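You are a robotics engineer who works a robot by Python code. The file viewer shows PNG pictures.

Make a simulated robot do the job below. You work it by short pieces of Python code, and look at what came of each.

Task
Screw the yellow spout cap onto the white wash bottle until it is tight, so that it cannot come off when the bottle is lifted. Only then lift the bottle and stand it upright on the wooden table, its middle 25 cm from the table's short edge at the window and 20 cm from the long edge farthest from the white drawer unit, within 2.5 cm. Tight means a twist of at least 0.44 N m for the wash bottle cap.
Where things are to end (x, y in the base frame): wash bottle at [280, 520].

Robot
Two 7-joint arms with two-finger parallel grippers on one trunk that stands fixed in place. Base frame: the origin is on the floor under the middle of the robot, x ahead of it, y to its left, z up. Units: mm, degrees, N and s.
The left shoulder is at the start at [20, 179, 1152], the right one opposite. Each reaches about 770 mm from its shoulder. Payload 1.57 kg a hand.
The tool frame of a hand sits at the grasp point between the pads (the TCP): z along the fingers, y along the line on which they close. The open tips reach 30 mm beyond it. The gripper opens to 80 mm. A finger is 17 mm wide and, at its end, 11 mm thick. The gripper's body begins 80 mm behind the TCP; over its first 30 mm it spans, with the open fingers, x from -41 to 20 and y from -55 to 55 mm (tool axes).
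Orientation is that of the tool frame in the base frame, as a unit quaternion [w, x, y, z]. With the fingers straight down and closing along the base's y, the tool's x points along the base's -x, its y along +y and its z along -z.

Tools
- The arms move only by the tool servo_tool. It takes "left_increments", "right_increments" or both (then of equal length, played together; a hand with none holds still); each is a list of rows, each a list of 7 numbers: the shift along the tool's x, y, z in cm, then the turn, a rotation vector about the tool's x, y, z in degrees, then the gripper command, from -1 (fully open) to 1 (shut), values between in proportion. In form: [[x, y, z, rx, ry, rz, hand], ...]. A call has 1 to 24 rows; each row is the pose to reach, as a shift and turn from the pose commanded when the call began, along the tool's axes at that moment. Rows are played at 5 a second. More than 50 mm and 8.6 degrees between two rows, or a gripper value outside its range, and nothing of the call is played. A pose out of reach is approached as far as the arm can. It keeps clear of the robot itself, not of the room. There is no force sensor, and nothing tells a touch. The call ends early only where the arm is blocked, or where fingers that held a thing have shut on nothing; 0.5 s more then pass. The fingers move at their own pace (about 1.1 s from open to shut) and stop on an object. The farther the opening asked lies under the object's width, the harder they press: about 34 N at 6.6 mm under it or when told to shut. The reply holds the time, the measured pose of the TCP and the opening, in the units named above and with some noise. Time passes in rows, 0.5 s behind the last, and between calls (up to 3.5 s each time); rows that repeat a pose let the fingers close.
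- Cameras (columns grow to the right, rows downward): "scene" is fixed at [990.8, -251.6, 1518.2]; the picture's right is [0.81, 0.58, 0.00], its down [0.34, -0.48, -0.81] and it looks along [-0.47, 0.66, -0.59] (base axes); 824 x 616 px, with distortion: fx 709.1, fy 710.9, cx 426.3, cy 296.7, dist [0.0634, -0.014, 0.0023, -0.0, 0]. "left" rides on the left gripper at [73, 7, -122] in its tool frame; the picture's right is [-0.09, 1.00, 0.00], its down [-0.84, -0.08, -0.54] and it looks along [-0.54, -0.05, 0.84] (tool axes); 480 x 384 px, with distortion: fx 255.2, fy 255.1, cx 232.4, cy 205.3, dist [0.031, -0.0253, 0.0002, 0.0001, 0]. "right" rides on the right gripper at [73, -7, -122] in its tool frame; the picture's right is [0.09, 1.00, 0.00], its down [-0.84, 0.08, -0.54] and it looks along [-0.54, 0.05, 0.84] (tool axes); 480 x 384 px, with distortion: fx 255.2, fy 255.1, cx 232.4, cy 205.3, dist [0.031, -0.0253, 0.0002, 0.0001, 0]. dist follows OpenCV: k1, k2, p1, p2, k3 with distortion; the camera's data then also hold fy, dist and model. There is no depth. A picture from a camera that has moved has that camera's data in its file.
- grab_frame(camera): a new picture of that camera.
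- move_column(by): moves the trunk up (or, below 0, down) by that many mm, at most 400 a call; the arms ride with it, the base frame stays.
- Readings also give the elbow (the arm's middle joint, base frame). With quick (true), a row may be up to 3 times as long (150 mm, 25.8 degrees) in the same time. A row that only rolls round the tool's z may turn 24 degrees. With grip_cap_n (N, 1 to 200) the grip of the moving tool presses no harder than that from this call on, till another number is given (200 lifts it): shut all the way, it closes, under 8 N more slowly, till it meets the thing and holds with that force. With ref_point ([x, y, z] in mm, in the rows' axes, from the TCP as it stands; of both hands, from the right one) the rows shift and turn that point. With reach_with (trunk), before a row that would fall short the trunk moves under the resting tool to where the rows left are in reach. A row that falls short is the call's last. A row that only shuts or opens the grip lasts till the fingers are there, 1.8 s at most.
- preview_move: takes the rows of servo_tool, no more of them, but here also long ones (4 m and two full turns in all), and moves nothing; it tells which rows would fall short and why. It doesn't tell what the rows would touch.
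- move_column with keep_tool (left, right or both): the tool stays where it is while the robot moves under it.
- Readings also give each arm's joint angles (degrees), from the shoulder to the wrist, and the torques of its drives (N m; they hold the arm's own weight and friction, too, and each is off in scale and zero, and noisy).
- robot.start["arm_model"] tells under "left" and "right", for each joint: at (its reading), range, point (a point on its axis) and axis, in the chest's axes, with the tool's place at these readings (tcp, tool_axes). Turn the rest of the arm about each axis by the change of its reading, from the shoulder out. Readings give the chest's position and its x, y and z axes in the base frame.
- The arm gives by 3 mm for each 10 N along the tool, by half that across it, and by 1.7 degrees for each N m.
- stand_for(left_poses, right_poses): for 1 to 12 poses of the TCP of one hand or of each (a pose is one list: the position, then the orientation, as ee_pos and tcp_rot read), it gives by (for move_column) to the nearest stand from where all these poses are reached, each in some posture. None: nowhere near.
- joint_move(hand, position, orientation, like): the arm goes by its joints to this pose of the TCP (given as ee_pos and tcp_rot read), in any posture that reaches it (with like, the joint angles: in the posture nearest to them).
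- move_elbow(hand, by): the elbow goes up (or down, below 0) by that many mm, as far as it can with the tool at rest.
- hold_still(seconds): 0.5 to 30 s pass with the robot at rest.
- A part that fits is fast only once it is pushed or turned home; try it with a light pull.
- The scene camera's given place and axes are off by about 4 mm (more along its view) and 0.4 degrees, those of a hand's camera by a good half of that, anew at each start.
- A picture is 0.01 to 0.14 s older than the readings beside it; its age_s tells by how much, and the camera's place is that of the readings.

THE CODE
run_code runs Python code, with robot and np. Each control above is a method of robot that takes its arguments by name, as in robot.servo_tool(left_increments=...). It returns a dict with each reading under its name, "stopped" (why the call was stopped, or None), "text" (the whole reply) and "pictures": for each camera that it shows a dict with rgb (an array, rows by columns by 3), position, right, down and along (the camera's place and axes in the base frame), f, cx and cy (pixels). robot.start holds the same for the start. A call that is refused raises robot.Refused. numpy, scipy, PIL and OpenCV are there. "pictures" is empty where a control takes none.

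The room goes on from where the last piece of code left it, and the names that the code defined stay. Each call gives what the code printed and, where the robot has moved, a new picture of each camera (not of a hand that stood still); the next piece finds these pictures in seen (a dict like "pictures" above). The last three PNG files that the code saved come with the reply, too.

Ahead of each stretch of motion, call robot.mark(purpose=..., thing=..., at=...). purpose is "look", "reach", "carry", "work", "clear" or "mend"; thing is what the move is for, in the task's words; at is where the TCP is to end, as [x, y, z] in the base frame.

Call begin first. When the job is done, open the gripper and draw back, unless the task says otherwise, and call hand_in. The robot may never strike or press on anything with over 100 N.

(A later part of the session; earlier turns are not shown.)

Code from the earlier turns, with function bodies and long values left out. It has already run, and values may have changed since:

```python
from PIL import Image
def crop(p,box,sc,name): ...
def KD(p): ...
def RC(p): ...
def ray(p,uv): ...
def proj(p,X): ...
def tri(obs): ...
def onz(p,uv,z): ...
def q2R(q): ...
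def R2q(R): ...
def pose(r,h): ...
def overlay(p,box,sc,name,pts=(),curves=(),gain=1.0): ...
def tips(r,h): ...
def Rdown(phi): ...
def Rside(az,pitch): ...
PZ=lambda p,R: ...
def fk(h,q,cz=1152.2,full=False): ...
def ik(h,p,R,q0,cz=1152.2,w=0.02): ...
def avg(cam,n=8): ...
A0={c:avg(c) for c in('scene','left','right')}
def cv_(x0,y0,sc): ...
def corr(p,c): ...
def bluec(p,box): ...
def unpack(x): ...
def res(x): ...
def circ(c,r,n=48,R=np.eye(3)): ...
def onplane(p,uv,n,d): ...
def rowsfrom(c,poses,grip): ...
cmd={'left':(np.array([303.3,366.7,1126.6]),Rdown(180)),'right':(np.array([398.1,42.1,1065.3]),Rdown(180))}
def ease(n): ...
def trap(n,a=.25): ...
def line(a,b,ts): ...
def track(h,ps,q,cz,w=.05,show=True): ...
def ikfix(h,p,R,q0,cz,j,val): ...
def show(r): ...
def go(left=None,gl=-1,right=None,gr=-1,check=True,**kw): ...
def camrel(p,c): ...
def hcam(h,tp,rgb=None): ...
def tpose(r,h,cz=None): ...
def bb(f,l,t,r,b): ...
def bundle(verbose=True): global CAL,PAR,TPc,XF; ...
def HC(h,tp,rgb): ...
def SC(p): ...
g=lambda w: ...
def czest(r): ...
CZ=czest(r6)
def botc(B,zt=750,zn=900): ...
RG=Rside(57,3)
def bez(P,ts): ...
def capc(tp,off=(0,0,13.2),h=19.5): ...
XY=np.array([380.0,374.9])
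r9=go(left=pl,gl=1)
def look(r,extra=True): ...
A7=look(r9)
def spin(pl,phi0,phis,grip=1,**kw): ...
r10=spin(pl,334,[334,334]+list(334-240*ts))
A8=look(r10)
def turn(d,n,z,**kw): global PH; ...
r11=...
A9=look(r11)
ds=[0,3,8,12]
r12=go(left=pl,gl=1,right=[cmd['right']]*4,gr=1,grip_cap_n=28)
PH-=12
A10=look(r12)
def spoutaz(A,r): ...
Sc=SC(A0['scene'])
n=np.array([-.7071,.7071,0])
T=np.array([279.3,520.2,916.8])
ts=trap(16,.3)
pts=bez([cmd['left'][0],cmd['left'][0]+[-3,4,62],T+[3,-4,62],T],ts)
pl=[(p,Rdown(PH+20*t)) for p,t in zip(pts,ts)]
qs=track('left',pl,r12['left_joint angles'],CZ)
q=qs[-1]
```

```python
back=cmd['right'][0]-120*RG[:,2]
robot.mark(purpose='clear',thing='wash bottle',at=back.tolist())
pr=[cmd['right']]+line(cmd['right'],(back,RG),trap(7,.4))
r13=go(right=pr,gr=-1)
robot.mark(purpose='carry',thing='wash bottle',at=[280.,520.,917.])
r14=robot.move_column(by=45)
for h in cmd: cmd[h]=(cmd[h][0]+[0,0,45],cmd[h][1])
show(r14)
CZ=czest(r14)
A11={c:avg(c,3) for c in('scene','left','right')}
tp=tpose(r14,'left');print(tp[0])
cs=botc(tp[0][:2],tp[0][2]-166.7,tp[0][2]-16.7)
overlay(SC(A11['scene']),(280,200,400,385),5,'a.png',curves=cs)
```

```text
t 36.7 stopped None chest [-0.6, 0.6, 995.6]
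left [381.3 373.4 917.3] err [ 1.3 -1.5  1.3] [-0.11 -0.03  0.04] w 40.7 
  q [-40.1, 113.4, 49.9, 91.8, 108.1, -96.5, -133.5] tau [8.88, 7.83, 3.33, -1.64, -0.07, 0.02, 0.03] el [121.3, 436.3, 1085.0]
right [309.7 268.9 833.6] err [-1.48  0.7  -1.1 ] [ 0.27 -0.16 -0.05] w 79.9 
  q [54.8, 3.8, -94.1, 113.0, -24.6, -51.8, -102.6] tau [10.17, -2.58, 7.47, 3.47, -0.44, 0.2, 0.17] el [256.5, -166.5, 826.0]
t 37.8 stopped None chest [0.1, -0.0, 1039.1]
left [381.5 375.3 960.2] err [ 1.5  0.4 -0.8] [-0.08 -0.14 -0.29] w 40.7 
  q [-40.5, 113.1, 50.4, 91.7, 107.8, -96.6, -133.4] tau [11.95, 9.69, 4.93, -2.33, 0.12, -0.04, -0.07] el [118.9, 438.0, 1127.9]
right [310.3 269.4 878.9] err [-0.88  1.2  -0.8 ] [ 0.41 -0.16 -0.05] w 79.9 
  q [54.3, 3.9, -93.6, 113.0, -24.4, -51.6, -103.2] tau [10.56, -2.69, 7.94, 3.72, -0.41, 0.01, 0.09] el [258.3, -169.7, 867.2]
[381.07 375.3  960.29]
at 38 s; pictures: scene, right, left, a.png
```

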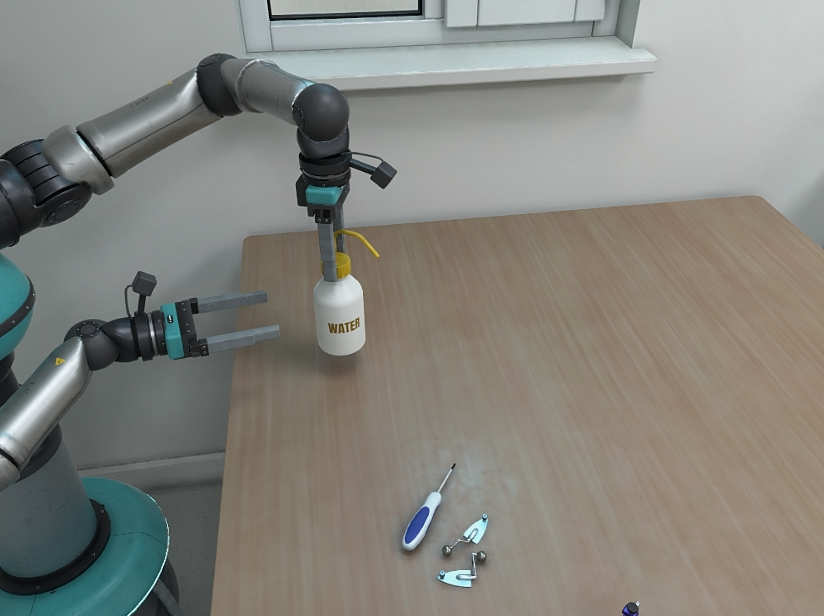

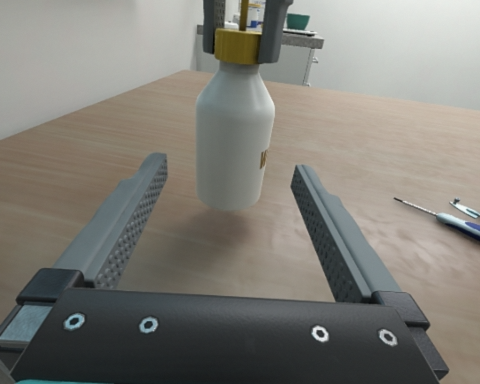

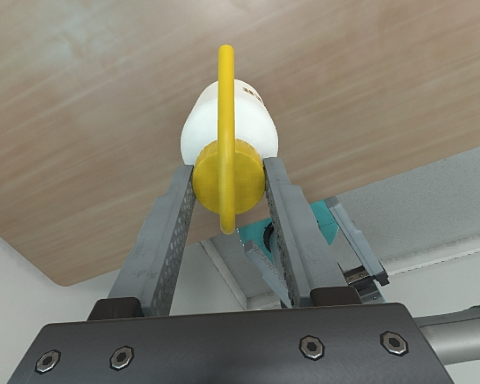

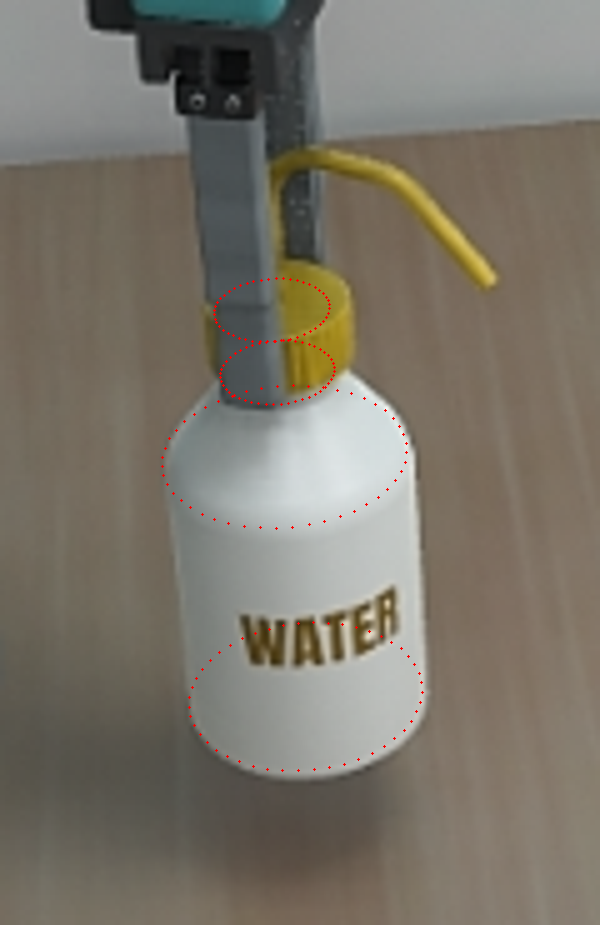

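```python
T=np.array([279.,519.6,916.3]);c0=cmd['left'][0]
ts=trap(14,.35)
pts=bez([c0,c0+[-65,93,2],T+[1,-1,52],T],ts)
pl=[(p,Rdown(PH)) for p in pts]
qs=track('left',pl,r14['left_joint angles'],CZ)
robot.mark(purpose='carry',thing='wash bottle',at=T.tolist())
r15=go(left=pl,gl=1)
A12={c:avg(c,3) for c in('scene','left','right')}
overlay(SC(A12['scene']),(270,180,390,340),5,'a.png',curves=botc([280,520]))
```

```text
[378.72 376.74 961.04] [ -40.12  112.68   50.37   92.03  107.56  -97.01 -133.62] 0.0 [ 119.1   439.52 1129.76]
[374.86 382.25 961.17] [ -39.49  111.61   50.24   92.21  106.99  -97.69 -134.24] 0.0 [ 115.01  441.98 1126.99]
[368.44 391.44 961.39] [ -38.45  109.83   50.06   92.45  106.01  -98.88 -135.33] 0.0 [ 108.32  445.83 1122.19]
[359.46 404.31 961.71] [ -37.    107.37   49.9    92.62  104.57 -100.63 -136.95] 0.0 [  99.29  450.71 1115.11]
[347.91 420.87 962.05] [ -35.18  104.28   49.88   92.58  102.57 -103.02 -139.22] 0.0 [  88.35  456.11 1105.49]
[335.34 438.9  962.16] [ -33.29  101.02   50.09   92.22  100.2  -105.72 -141.95] 0.0 [  77.41  460.93 1094.52]
[322.78 456.93 961.7 ] [ -31.55   97.89   50.54   91.56   97.61 -108.42 -144.96] 0.0 [  67.53  464.7  1083.21]
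[310.26 474.91 960.07] [ -30.04   94.86   51.21   90.65   94.75 -110.98 -148.26] 0.0 [  58.66  467.54 1071.63]
[297.93 492.62 955.98] [ -28.88   91.87   52.03   89.64   91.63 -113.15 -151.79] 0.0 [  50.57  469.57 1059.56]
[287.51 507.57 947.54] [ -28.36   89.04   52.7    88.95   88.6  -114.31 -155.  ] 0.0 [  43.43  470.78 1047.47]
[281.66 515.93 935.79] [ -28.54   86.83   52.77   89.01   86.51 -114.11 -156.85] 0.0 [  38.07  471.25 1037.56]
[279.56 518.86 925.21] [ -28.97   85.45   52.4    89.47   85.44 -113.26 -157.51] 0.0 [  34.72  471.31 1031.11]
[279.07 519.52 918.54] [ -29.31   84.75   52.04   89.85   84.98 -112.55 -157.65] 0.0 [  32.98  471.26 1027.74]
[279.  519.6 916.3] [ -29.43   84.53   51.9    89.99   84.85 -112.28 -157.67] 0.0 [  32.44  471.24 1026.69]
t 41.0 stopped None chest [0.0, -0.2, 1039.2]
left [279.7 520.  915.8] err [ 0.7  0.4 -0.5] [ 0.    0.   -0.29] w 40.7 
  q [-25.5, 84.6, 48.3, 89.6, 84.6, -112.6, -157.6] tau [5.74, 14.85, 4.31, 0.63, 0.03, 0.07, -0.11] el [34.1, 470.6, 1025.0]
right [311.3 267.4 878.7] err [ 0.12 -0.8  -1.  ] [ 0.3  -0.05 -0.01] w 79.9 
  q [54.4, 3.8, -93.6, 113.1, -24.4, -51.6, -103.3] tau [9.65, -2.69, 7.52, 3.48, -0.5, 0.16, 0.14] el [260.1, -171.6, 867.7]
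at 41 s; pictures: scene, left, a.png
```

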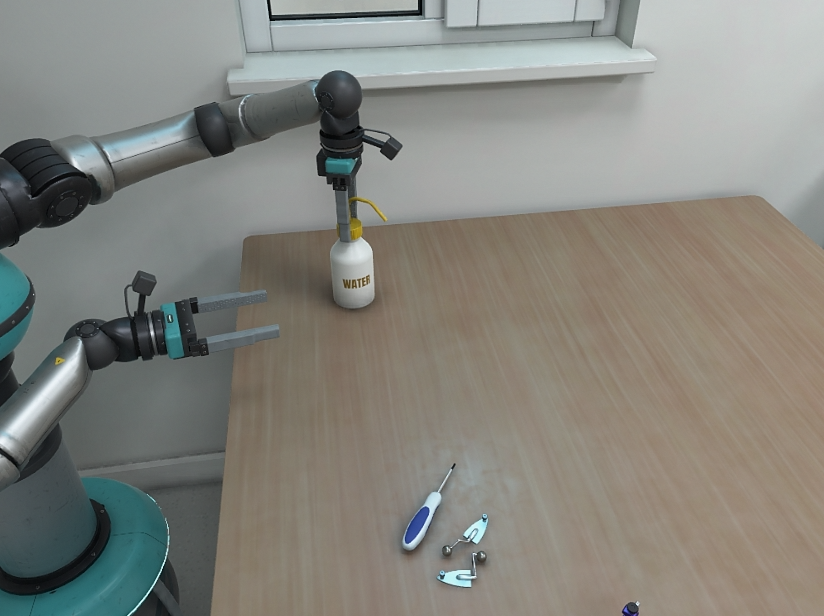

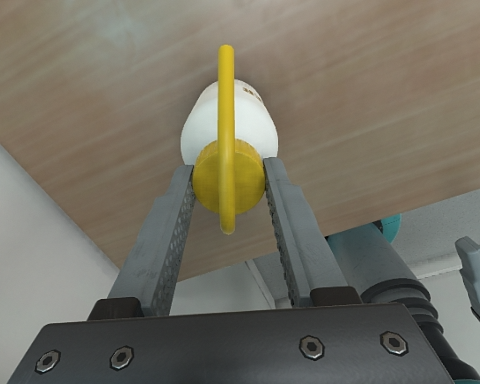

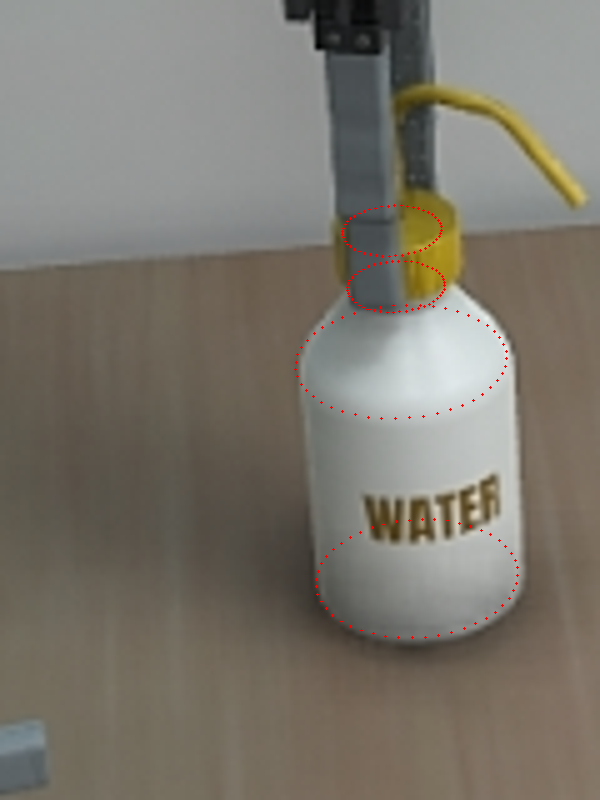

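```python
robot.mark(purpose='clear',thing='wash bottle',at=(T+[0,0,130]).tolist())
go(left=[cmd['left']],gl=-1)
r16=robot.move_column(by=130)
for h in cmd: cmd[h]=(cmd[h][0]+[0,0,130],cmd[h][1])
show(r16);CZ=czest(r16)
A13={c:avg(c,3) for c in('scene','left','right')}
cs=botc([280,520])[2:]+[circ([280,520,904.8],20.7)]
a=overlay(SC(A13['scene']),(290,170,410,330),5,None,curves=cs)
b=overlay(HC('left',tpose(r16,'left'),A13['left']['rgb']),(170,30,290,190),5,None,curves=cs)
Image.fromarray(np.hstack([a,b])).save('a.png')
e=[onz(Sc,uv,750)[:2] for uv in[(255,235),(750,195),(243,245),(211.5,612)]]
dl=lambda a,b,p:abs((b-a)[0]*(p-a)[1]-(b-a)[1]*(p-a)[0])/np.linalg.norm(b-a)
print('to short edge',dl(e[0],e[1],np.array([280,520])),'to long edge',dl(e[2],e[3],np.array([280,520])))
```

```text
t 41.7 stopped None chest [0.0, -0.2, 1039.2]
left [279.8 520.1 915.9] err [ 0.8  0.5 -0.4] [ 0.    0.   -0.29] w 79.9 
  q [-25.5, 84.6, 48.3, 89.6, 84.6, -112.5, -157.7] tau [5.84, 13.13, 4.0, 0.9, -0.01, 0.0, -0.03] el [36.4, 469.6, 1027.3]
right [311.3 267.4 878.7] err [ 0.12 -0.8  -1.  ] [ 0.23 -0.08 -0.08] w 79.9 
  q [54.3, 3.8, -93.6, 113.1, -24.4, -51.6, -103.2] tau [9.87, -2.5, 7.81, 3.75, -0.46, 0.17, 0.09] el [260.1, -171.6, 867.7]
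t 43.9 stopped None chest [-0.6, -0.0, 1170.3]
left [ 279.5  520.8 1045. ] err [ 0.5  1.2 -1.3] [ 0.    0.   -0.29] w 79.9 
  q [-28.0, 84.6, 50.4, 89.7, 84.8, -112.2, -157.6] tau [6.18, 14.01, 3.96, 0.6, 0.08, -0.02, -0.05] el [31.8, 471.8, 1153.5]
right [ 309.9  269.7 1009. ] err [-1.28  1.5  -0.7 ] [ 0.41 -0.16 -0.05] w 79.9 
  q [54.3, 3.8, -93.6, 113.0, -24.4, -51.6, -103.3] tau [10.66, -2.37, 7.6, 4.03, -0.42, 0.05, 0.05] el [255.0, -168.7, 996.5]
to short edge 248.31693834492253 to long edge 203.88801846045487
at 44 s; pictures: scene, right, left, a.png
```

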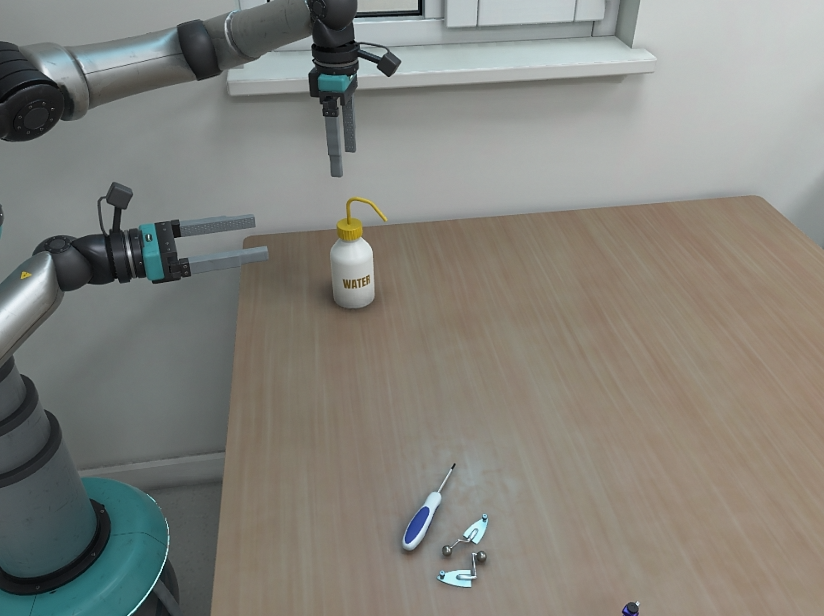

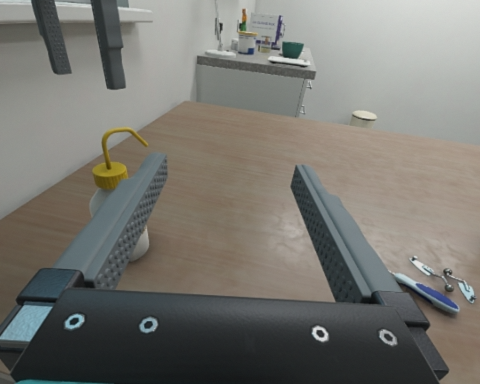

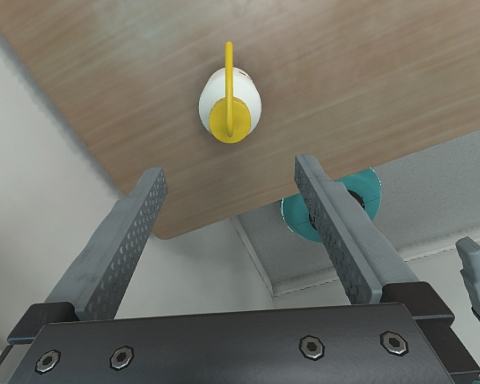

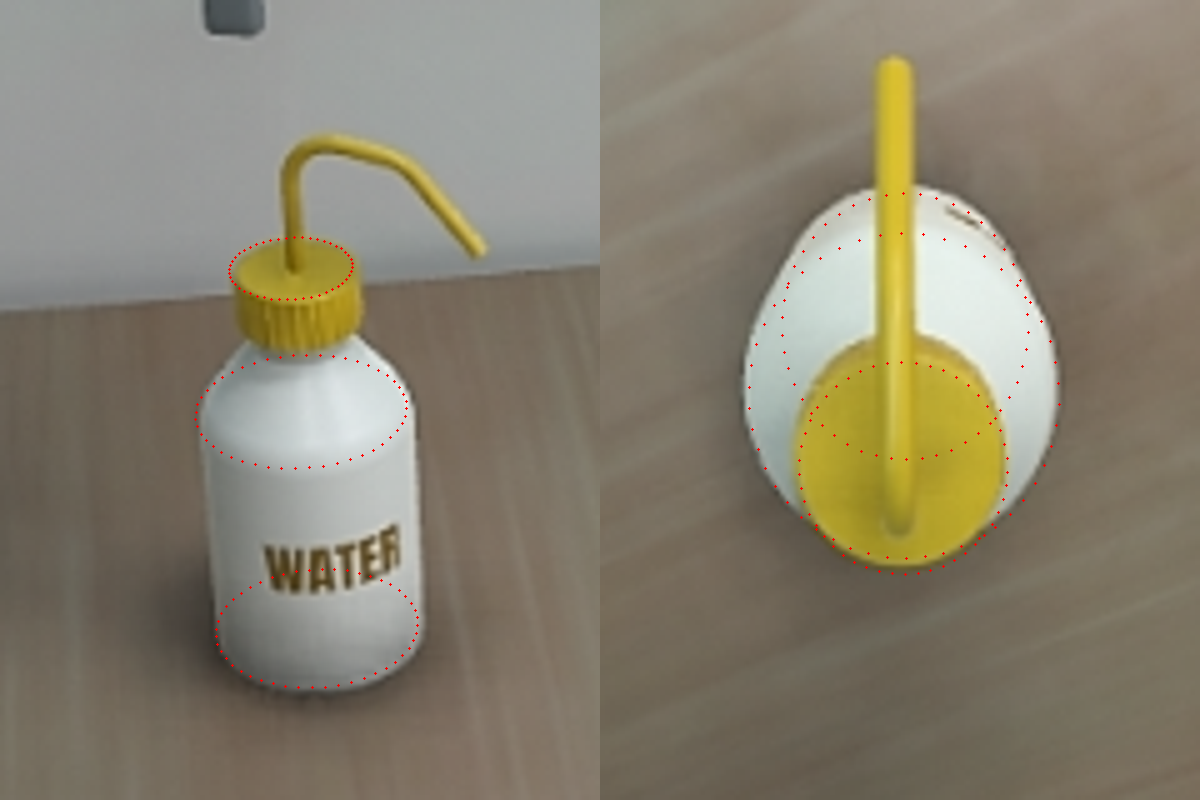

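Request:
hand_in()

```text
Handed in.
```

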